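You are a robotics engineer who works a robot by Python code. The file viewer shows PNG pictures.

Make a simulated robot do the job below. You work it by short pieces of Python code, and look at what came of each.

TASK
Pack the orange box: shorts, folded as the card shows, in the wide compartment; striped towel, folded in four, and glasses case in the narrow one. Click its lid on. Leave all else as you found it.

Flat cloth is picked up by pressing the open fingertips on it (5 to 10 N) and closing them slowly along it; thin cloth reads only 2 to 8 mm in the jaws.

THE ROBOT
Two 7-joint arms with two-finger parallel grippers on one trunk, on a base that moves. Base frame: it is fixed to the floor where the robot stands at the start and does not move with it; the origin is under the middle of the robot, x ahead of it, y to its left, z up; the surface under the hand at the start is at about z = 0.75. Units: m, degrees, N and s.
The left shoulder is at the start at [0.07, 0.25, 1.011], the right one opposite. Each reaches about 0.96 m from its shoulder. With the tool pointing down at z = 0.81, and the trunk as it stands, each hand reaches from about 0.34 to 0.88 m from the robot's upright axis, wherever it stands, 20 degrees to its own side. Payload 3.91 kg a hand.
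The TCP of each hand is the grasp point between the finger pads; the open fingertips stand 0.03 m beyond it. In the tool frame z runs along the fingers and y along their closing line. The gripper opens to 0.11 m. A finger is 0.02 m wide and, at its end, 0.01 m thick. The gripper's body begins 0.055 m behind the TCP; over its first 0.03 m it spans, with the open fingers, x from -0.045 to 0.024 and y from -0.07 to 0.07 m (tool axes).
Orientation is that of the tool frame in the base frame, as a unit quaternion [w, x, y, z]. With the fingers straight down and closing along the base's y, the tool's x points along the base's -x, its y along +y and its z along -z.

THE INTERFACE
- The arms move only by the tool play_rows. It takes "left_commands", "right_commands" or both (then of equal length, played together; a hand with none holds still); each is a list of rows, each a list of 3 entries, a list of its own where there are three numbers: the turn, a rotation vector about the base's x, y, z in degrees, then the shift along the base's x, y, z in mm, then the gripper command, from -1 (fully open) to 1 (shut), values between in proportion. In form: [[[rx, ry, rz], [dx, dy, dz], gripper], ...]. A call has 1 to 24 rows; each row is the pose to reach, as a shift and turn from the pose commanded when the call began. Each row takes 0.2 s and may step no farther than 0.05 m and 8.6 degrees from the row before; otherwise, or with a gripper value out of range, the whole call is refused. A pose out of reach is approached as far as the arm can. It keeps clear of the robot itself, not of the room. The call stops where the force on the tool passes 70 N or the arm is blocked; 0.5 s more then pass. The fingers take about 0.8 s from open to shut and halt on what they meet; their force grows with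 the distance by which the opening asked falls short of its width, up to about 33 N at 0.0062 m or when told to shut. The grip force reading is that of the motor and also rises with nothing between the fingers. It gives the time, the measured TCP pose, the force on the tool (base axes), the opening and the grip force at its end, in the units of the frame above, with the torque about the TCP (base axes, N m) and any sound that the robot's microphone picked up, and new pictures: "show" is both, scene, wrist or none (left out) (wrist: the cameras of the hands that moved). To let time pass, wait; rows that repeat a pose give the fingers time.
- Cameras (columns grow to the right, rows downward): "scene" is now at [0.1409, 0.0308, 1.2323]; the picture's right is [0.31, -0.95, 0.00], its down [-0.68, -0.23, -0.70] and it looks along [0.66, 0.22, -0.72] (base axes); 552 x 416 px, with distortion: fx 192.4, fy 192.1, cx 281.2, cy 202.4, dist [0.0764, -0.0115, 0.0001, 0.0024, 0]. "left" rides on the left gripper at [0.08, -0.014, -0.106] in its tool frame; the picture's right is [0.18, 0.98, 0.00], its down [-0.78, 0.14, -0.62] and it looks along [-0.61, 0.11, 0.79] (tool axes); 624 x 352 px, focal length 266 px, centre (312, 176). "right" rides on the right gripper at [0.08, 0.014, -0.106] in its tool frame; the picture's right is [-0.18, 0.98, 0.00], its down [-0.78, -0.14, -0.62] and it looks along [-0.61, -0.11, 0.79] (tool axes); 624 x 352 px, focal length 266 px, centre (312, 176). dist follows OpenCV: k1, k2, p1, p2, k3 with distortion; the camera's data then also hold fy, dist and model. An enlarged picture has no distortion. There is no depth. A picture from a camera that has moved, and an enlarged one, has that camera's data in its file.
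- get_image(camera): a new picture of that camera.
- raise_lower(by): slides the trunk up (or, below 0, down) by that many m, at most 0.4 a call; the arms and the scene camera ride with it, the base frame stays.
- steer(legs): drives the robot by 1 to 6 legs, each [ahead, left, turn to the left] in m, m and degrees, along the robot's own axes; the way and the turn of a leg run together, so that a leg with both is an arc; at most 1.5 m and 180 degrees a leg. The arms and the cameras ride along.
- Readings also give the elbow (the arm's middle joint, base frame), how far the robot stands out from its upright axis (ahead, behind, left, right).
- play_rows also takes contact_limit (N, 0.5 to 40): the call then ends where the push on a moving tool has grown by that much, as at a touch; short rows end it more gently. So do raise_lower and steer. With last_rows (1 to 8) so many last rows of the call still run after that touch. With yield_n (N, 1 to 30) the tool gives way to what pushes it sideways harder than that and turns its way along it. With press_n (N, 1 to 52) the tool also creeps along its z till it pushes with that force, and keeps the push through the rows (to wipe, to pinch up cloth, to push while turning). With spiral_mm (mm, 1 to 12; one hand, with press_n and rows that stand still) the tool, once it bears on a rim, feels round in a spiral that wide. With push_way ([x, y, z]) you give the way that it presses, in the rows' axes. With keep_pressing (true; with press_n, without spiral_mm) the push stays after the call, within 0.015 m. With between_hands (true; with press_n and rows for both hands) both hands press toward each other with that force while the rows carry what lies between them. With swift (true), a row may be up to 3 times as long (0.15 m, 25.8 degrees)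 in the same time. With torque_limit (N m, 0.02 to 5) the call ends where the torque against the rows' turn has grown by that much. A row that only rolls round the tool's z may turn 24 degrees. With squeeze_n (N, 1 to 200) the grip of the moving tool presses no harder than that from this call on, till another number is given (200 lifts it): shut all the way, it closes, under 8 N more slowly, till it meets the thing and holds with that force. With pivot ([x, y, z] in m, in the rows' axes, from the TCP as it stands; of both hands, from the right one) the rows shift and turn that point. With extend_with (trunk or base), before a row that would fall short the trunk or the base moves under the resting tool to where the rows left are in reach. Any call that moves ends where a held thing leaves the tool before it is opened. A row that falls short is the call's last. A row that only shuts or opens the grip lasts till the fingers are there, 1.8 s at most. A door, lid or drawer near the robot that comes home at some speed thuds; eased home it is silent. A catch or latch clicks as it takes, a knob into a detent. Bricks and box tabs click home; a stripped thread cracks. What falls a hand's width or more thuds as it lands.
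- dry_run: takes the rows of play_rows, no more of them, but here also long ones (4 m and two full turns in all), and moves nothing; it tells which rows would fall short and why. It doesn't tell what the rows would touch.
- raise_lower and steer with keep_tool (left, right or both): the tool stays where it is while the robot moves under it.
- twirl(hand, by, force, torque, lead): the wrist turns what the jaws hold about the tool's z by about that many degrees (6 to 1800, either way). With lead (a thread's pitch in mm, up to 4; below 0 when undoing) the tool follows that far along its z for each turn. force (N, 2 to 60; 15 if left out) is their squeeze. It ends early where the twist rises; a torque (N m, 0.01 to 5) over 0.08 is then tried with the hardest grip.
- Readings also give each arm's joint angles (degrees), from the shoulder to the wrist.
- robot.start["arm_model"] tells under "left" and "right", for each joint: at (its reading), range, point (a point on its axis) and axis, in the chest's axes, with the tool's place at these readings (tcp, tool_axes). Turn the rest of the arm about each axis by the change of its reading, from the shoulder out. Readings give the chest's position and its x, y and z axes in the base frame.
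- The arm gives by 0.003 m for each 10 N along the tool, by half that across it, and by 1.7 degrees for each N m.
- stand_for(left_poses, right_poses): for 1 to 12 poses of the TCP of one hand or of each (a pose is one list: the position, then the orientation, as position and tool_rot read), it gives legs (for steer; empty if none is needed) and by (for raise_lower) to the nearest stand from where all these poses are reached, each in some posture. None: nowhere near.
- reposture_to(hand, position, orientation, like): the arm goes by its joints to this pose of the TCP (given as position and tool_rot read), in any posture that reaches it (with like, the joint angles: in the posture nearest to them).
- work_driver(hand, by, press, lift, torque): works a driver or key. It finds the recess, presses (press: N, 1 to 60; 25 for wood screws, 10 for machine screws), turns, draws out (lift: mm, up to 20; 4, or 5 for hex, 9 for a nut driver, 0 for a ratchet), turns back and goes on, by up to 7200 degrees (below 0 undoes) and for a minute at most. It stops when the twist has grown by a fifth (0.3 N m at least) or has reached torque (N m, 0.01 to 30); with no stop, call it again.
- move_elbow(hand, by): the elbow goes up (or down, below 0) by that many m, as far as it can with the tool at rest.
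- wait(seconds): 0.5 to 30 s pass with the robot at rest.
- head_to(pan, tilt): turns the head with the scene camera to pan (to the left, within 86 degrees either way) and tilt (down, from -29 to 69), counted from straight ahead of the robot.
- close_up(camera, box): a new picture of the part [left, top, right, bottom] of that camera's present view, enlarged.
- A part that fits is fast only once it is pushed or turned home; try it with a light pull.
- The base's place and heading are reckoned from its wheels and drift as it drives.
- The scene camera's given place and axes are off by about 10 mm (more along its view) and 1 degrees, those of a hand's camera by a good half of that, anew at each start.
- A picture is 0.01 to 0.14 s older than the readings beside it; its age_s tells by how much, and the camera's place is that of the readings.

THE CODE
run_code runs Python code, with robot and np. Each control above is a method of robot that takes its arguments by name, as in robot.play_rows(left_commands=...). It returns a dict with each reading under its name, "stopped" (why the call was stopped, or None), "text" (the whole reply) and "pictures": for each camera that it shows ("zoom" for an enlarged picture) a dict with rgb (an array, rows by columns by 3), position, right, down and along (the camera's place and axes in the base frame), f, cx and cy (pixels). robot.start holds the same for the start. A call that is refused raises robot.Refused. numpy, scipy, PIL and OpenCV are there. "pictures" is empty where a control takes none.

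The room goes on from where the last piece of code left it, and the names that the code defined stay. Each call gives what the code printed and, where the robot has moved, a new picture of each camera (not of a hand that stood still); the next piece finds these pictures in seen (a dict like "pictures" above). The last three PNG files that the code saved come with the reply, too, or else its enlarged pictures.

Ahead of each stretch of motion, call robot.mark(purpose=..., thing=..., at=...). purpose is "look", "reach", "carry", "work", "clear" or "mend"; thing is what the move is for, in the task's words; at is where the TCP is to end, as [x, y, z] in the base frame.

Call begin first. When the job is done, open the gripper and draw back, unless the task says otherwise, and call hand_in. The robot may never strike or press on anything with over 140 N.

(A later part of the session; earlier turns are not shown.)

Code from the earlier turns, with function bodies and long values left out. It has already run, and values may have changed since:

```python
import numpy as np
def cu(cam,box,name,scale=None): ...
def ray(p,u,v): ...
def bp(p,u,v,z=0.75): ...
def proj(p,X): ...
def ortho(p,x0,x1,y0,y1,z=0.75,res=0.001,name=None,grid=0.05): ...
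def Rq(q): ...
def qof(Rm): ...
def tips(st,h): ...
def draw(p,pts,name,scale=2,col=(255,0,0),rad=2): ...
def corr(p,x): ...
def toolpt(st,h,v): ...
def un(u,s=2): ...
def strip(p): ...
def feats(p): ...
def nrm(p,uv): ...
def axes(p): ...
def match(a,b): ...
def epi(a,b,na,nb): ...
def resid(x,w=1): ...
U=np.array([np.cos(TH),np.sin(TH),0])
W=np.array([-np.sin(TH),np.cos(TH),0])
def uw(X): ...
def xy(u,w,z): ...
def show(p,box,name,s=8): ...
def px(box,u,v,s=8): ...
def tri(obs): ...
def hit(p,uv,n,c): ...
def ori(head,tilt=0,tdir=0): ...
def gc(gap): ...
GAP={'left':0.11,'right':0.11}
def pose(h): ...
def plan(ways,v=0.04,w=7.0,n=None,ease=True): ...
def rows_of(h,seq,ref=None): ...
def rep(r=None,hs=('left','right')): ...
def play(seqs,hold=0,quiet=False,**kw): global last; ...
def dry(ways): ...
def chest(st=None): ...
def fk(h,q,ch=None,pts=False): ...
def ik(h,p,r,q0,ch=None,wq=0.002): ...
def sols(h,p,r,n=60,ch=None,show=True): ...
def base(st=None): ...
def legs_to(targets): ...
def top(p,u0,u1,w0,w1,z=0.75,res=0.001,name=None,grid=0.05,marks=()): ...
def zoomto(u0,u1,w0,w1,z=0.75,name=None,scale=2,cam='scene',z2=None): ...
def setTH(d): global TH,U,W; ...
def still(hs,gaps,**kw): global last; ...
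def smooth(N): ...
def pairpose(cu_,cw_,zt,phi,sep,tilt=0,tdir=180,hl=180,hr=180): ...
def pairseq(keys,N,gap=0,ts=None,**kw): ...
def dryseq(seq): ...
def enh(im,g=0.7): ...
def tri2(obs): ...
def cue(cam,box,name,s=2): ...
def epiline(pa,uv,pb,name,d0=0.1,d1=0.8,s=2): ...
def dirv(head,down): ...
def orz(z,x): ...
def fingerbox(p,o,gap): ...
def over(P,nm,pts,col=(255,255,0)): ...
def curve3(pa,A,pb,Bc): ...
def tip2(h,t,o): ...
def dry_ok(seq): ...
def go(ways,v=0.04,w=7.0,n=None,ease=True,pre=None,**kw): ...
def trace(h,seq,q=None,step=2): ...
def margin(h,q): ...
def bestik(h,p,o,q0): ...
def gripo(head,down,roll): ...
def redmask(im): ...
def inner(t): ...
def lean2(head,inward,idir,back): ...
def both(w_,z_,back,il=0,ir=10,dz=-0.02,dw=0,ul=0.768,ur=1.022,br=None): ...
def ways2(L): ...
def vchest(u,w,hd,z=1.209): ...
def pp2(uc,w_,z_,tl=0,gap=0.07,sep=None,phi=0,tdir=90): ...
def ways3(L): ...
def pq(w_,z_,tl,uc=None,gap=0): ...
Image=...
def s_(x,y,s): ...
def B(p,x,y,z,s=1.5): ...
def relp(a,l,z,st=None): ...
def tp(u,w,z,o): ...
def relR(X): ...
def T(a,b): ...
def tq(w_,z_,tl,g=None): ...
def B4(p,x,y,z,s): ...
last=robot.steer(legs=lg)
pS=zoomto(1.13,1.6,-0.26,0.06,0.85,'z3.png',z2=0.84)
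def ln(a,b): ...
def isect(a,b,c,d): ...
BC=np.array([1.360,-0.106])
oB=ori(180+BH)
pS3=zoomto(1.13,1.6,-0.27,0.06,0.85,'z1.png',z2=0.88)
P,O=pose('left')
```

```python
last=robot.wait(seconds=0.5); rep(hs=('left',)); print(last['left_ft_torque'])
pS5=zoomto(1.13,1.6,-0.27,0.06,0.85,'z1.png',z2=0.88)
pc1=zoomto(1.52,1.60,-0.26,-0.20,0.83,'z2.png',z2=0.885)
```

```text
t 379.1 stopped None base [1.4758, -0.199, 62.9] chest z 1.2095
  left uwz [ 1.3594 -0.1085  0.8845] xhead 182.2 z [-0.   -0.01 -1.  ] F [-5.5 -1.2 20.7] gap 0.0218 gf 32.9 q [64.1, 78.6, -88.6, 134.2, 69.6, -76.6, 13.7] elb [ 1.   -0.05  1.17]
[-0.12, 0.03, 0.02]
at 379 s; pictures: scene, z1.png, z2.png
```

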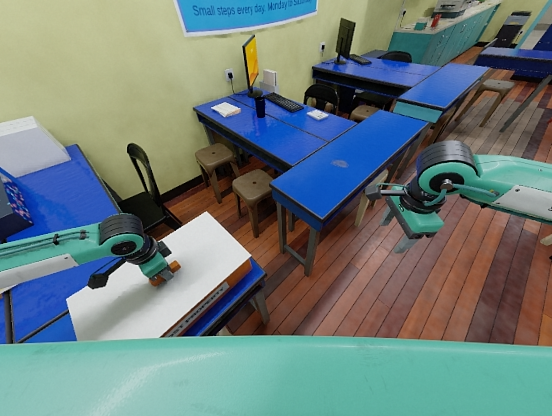

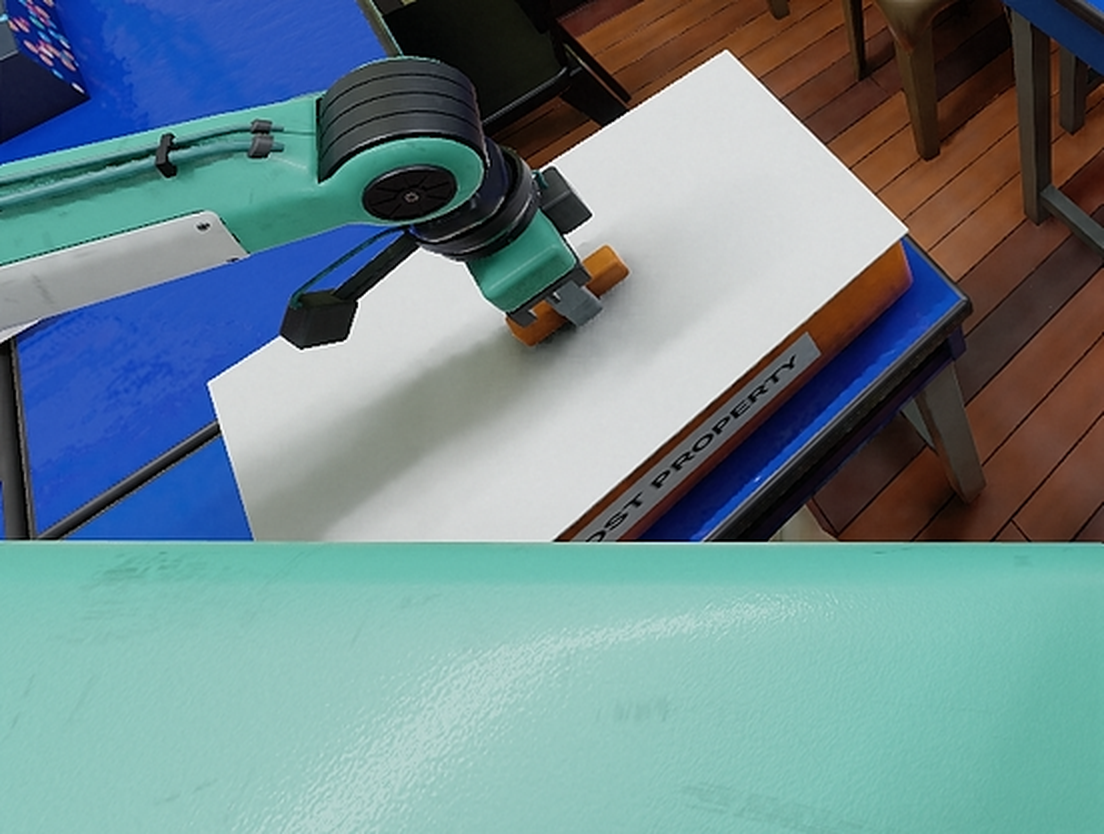

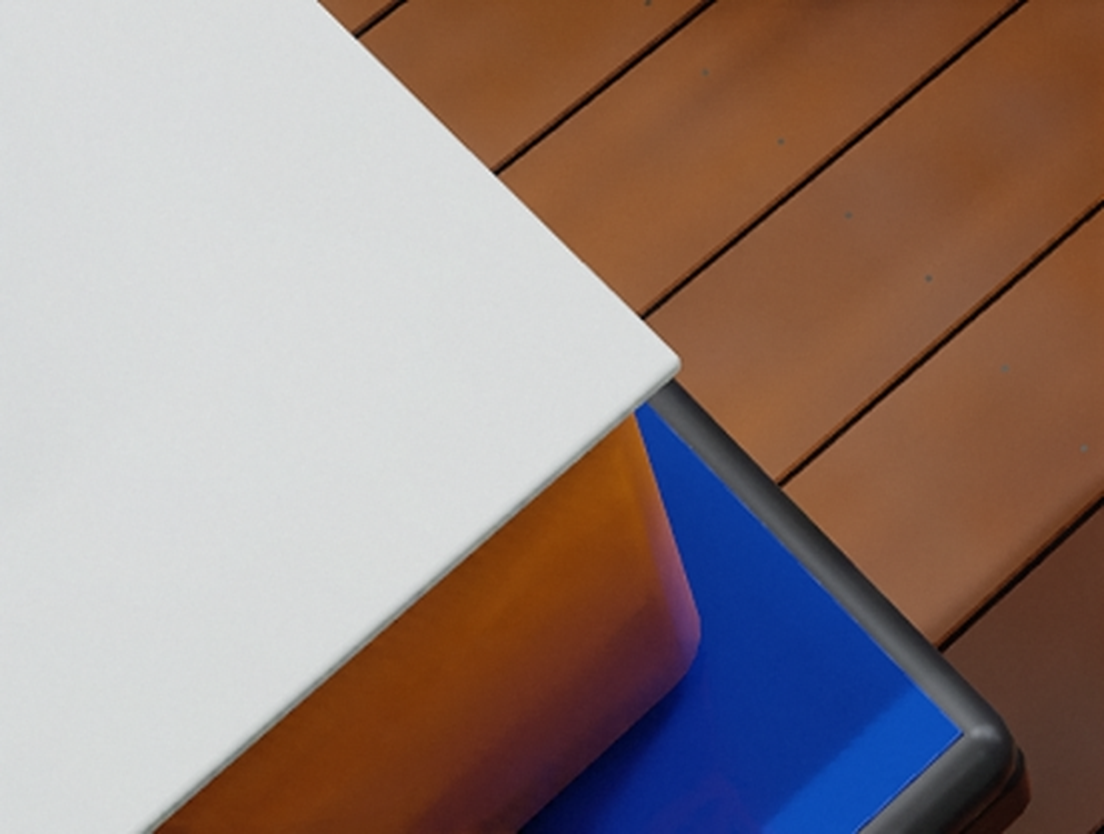

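```python
robot.mark(purpose='work',thing='lid',at=[float(x) for x in pose('left')[0]])
last=robot.play_rows(left_commands=[[[0,0,0],[0,0,d],1] for d in (2,4,6,7.5,8.5,8.5,8.5)])
rep(hs=('left',)); print(last['left_ft_torque'],last.get('left_mean force'))
```

```text
t 380.6 stopped None base [1.4758, -0.199, 62.9] chest z 1.2093
  left uwz [ 1.3594 -0.1084  0.8845] xhead 182.2 z [-0.   -0.01 -1.  ] F [-0.8 -2.3 -1.3] gap 0.0218 gf 32.7 q [64.0, 78.7, -88.5, 134.5, 69.5, -76.6, 13.9] elb [ 1.   -0.05  1.17]
  > left joints allow a turn about the tool's z of: [180.0, -160.0]
[-0.1, 0.13, 0.04] [-0.29, -2.24, -1.21]
at 381 s; pictures: scene
```

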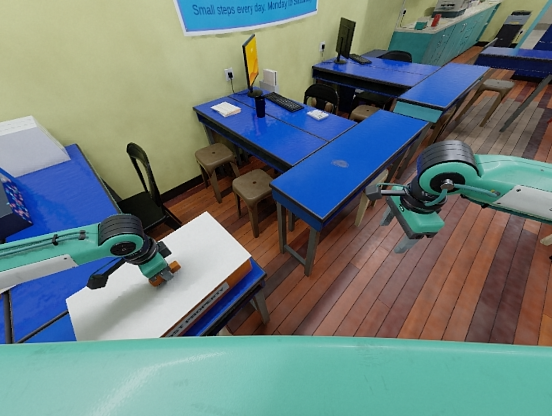

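```python
last=robot.play_rows(left_commands=[[[0,0,0],[0,0,d],1] for d in (1,2,2,2)])
rep(hs=('left',)); print(last['left_ft_torque'],last.get('left_mean force'))
```

```text
t 382.0 stopped None base [1.4758, -0.199, 62.9] chest z 1.2094
  left uwz [ 1.3597 -0.1074  0.8857] xhead 182.2 z [ 0. -0. -1.] F [ 0.   0.5 -1.3] gap 0.0218 gf 33.0 q [64.1, 78.9, -88.3, 134.6, 69.6, -76.7, 13.8] elb [ 1.   -0.05  1.17]
  > left joints allow a turn about the tool's z of: [180.0, -160.0]
  > heard: pop
[-0.21, 0.03, 0.01] [-0.09, 0.05, -2.02]
at 382 s; pictures: scene
```

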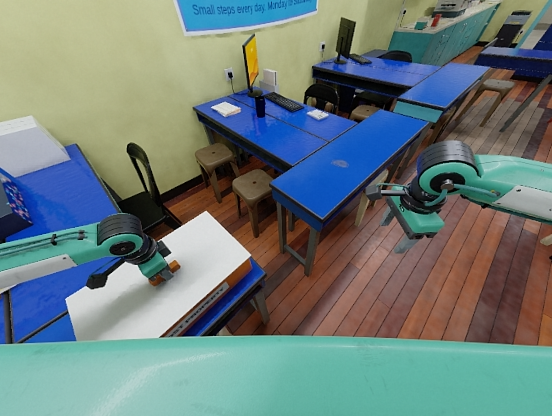

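```python
robot.mark(purpose='mend',thing='lid',at=[float(x) for x in pose('left')[0]])
rv=(-0.25*U+0.2*W); dw=-0.7*W
def row(dz,k=1): return [[float(x) for x in rv*k],[float(x) for x in dw*k+np.array([0,0,dz])],1]
last=robot.play_rows(left_commands=[row(5,0.3),row(11,0.7),row(15),row(15),row(12),row(8),row(4),row(2),row(1)])
rep(hs=('left',)); print(last['left_ft_torque'])
```

```text
t 384.2 stopped None base [1.4758, -0.199, 62.9] chest z 1.2094
  left uwz [ 1.359  -0.1083  0.886 ] xhead 182.2 z [ 0. -0. -1.] F [ 0.5  0.5 -2.3] gap 0.0218 gf 32.8 q [63.7, 79.1, -87.9, 134.9, 69.4, -76.6, 13.9] elb [ 1.   -0.06  1.17]
  > left joints allow a turn about the tool's z of: [180.0, -160.0]
[-0.01, -0.06, 0.0]
at 384 s; pictures: scene
```

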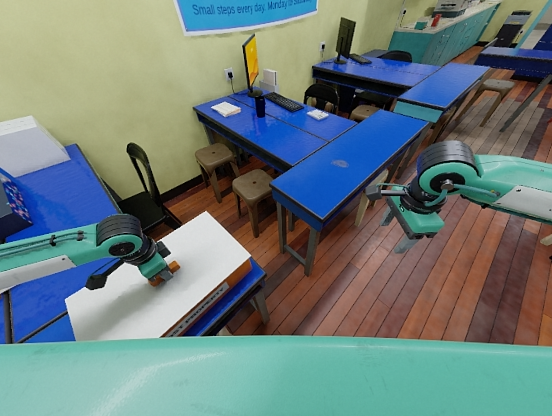

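```python
robot.mark(purpose='work',thing='lid',at=[float(x) for x in pose('left')[0]-[0,0,0.0015]])
still(('left',),[0.0]*10,press_n=40)
print(last['left_ft_torque'],last.get('left_mean force'))
```

```text
t 386.3 stopped None base [1.4758, -0.199, 62.9] chest z 1.2095
  left uwz [ 1.3595 -0.1083  0.8842] xhead 182.2 z [ 0. -0. -1.] F [-6.4  2.4 36.8] gap 0.0218 gf 32.8 q [63.2, 78.7, -87.8, 134.1, 69.4, -76.5, 13.5] elb [ 1.   -0.05  1.17]
  > left joints allow a turn about the tool's z of: [180.0, -160.0]
  > heard: snap
[-0.34, 0.16, -0.02] [-5.18, 1.18, 30.39]
at 386 s; pictures: scene
```

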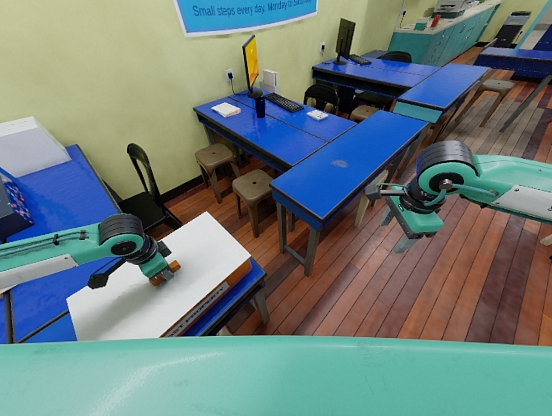

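```python
last=robot.play_rows(left_commands=[[[0,0,0],[0,0,d],1] for d in (3,6,9,11,12,12,12)])
rep(hs=('left',)); print(last['left_ft_torque'],last.get('left_mean force'))
```

```text
t 387.8 stopped None base [1.4758, -0.199, 62.9] chest z 1.2092
  left uwz [ 1.3596 -0.1082  0.8843] xhead 182.2 z [ 0. -0. -1.] F [-0.7  0.6  3.5] gap 0.0218 gf 32.2 q [63.1, 78.8, -87.6, 134.5, 69.3, -76.6, 13.8] elb [ 1.   -0.06  1.17]
  > left joints allow a turn about the tool's z of: [180.0, -160.0]
[-0.01, -0.26, 0.03] [-0.22, 0.41, 3.43]
at 388 s; pictures: scene
```

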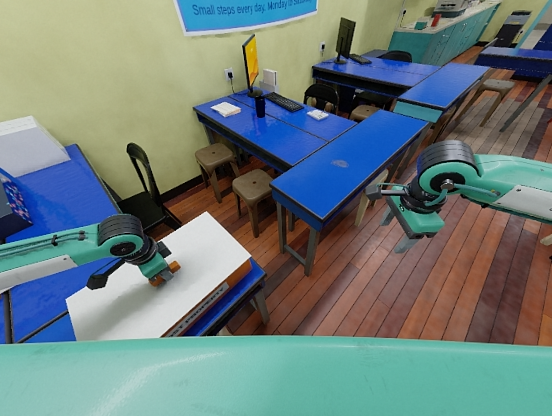

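```python
last=robot.play_rows(left_commands=[[[0,0,0],[0,0,d],1] for d in (1,1.8,2.3,2.5,2.5,2.5)])
rep(hs=('left',)); print(last['left_ft_torque'],last.get('left_mean force'))
```

```text
t 389.1 stopped None base [1.4758, -0.199, 62.9] chest z 1.2094
  left uwz [ 1.3595 -0.1082  0.8843] xhead 182.1 z [ 0.   -0.01 -1.  ] F [ 1.4 -0.3 -4.5] gap 0.0218 gf 32.3 q [63.1, 78.9, -87.6, 134.6, 69.4, -76.5, 13.7] elb [ 1.   -0.06  1.17]
  > left joints allow a turn about the tool's z of: [180.0, -160.0]
[0.18, 0.21, 0.13] [1.13, 0.66, -4.48]
at 389 s; pictures: scene
```

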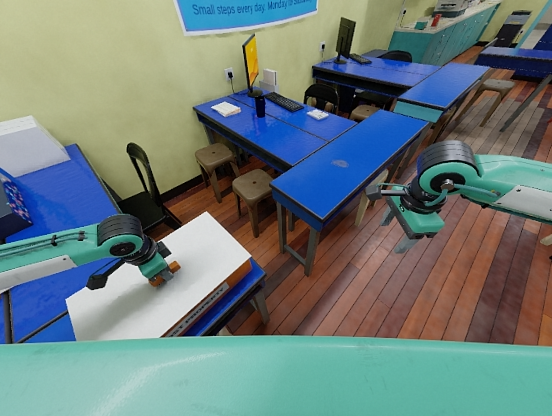

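```python
robot.mark(purpose='clear',thing='lid',at=[float(x) for x in xy(1.17,-0.02,1.06)])
oF=ori(185)
fin={'left':[(xy(1.36,-0.108,0.94),pose('left')[1],0.07),(xy(1.30,-0.075,1.01),oF,0.09),(xy(1.17,-0.02,1.06),oF,0.11)]}
s=plan(fin,0.03,5); print(dry_ok(s)); trace('left',s['left'],step=4)
last=robot.play_rows(left_commands=[[[0,0,0],[0,0,-1.2],1],[[0,0,0],[0,0,-2.0],1],[[0,0,0],[0,0,-2.0],gc(0.03)],[[0,0,0],[0,0,-2.0],gc(0.05)]]); GAP['left']=0.05
rep(hs=('left',))
go(fin,0.03,5)
pF=zoomto(1.13,1.6,-0.27,0.06,0.75,'z1.png',z2=0.88)
r=robot.get_image(camera='left'); im=Image.fromarray(r['pictures']['left']['rgb']); im.resize((im.width*2,im.height*2),Image.LANCZOS).save('z2.png')
```

```text
True
    0 [ 65.  79. -86. 135.  72. -78.  13.] 0.0 [ 1.   -0.06  1.17]
    4 [ 74.  90. -78. 138.  87. -87.   6.] 0.0 [ 0.95 -0.1   1.21]
    8 [ 78. 106. -75. 133.  95. -90. -14.] 0.0 [ 0.88 -0.18  1.23]
    11 [ 79. 113. -75. 128.  96. -91. -25.] 0.0 [ 0.86 -0.22  1.24]
t 390.4 stopped None base [1.4758, -0.199, 62.9] chest z 1.2094
  left uwz [ 1.3592 -0.1085  0.8839] xhead 182.2 z [-0.   -0.01 -1.  ] F [-0.4  1.4  4.7] gap 0.0496 gf 0.1 q [63.1, 78.8, -87.5, 134.5, 69.5, -76.7, 13.7] elb [ 1.   -0.06  1.17]
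  > left joints allow a turn about the tool's z of: [180.0, -160.0]
t 393.3 stopped None base [1.4758, -0.199, 62.9] chest z 1.2102
  left uwz [ 1.1697 -0.0194  1.0588] xhead 185.1 z [ 0.01  0.   -1.  ] F [0.3 0.1 0.1] gap 0.1088 gf 0.2 q [78.0, 113.3, -74.6, 128.7, 96.4, -89.9, -25.4] elb [ 0.86 -0.23  1.24]
  > left joints allow a turn about the tool's z of: [140.0, -190.0]
at 393 s; pictures: scene, left, z1.png, z2.png
```

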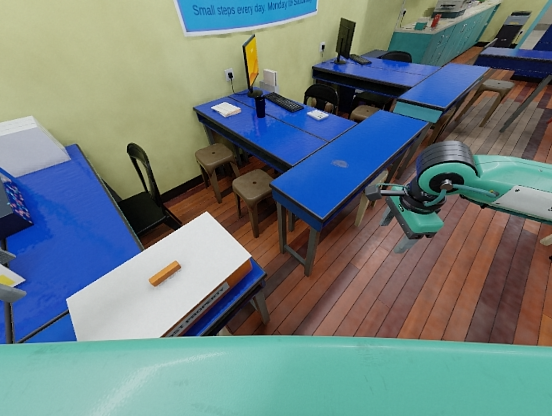

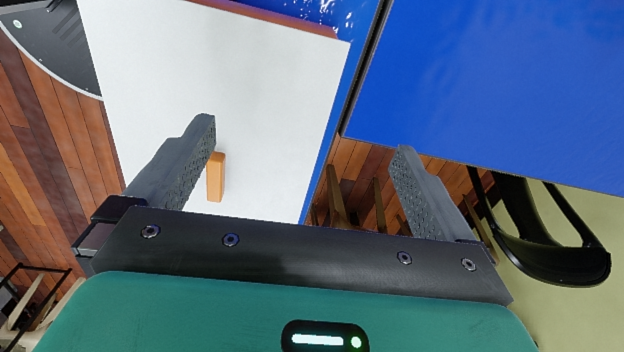

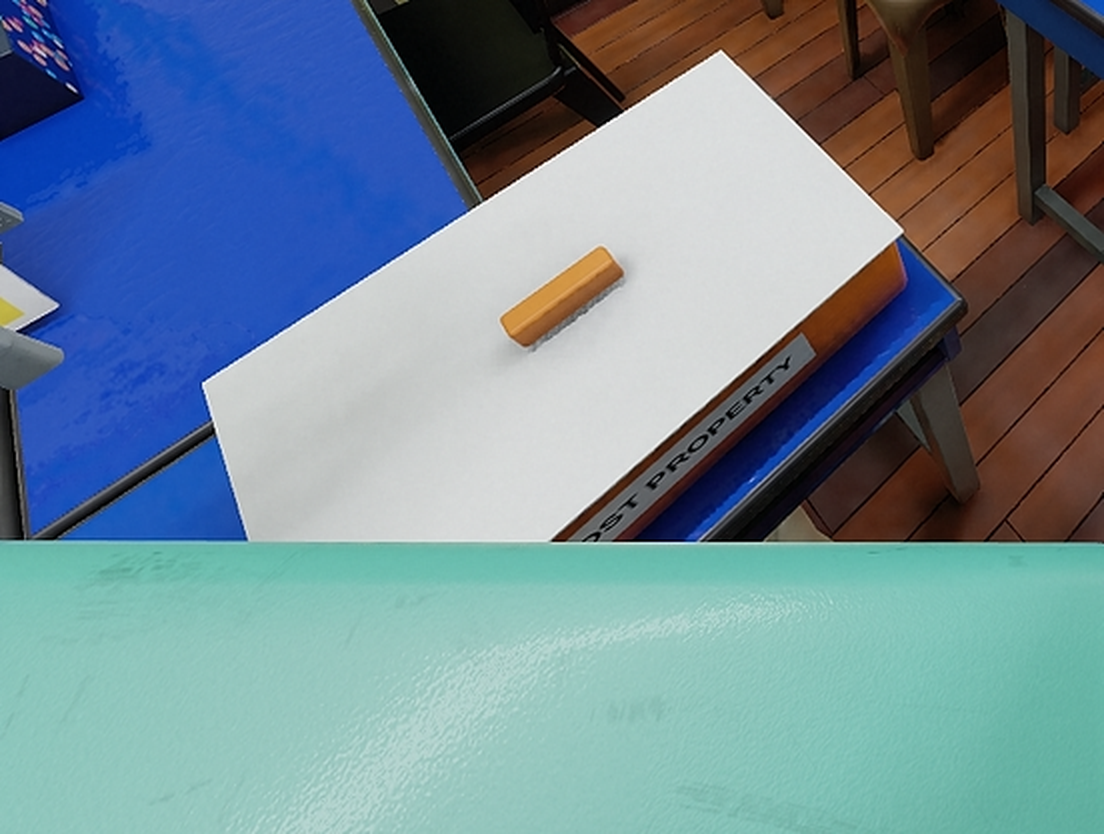

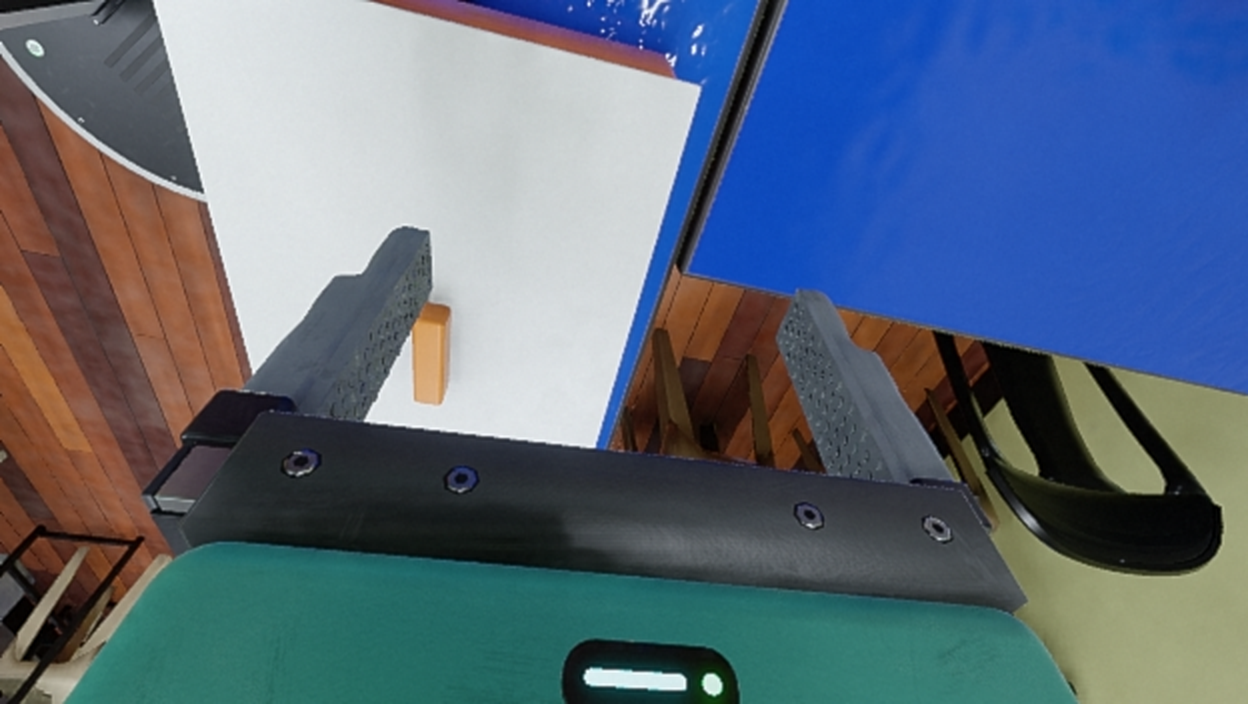

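```python
z=0.857
FR,NR,FL=B4(pF,721,50,z,2),B4(pF,904,232,z,2),B4(pF,202,384,z,2)
print(FR,FL,NR,'size',np.linalg.norm(FR-FL).round(4),np.linalg.norm(FR-NR).round(4),'hd',ln(FL,FR),'centre',((NR+FL)/2).round(4))
print('card corner now',B4(pF,60,305,0.765,2),'before lid',B4(pS,38,294,0.765,2))
print('box foot now',B4(pF,905,285,0.755,2),'before',B4(pS,908,272,0.755,2))
```

```text
[1.5654 0.0389 0.857 ] [1.144  0.0191 0.857 ] [ 1.5774 -0.2357  0.857 ] size 0.4219 0.2749 hd 2.69 centre [ 1.3607 -0.1083  0.857 ]
card corner now [1.0121 0.2758 0.765 ] before lid [1.0111 0.2758 0.765 ]
box foot now [ 1.5682 -0.2263  0.755 ] before [ 1.5688 -0.2268  0.755 ]
at 393 s; pictures: none, as the robot has not moved
```

Request:
hand_in()

```text
Handed in.
```

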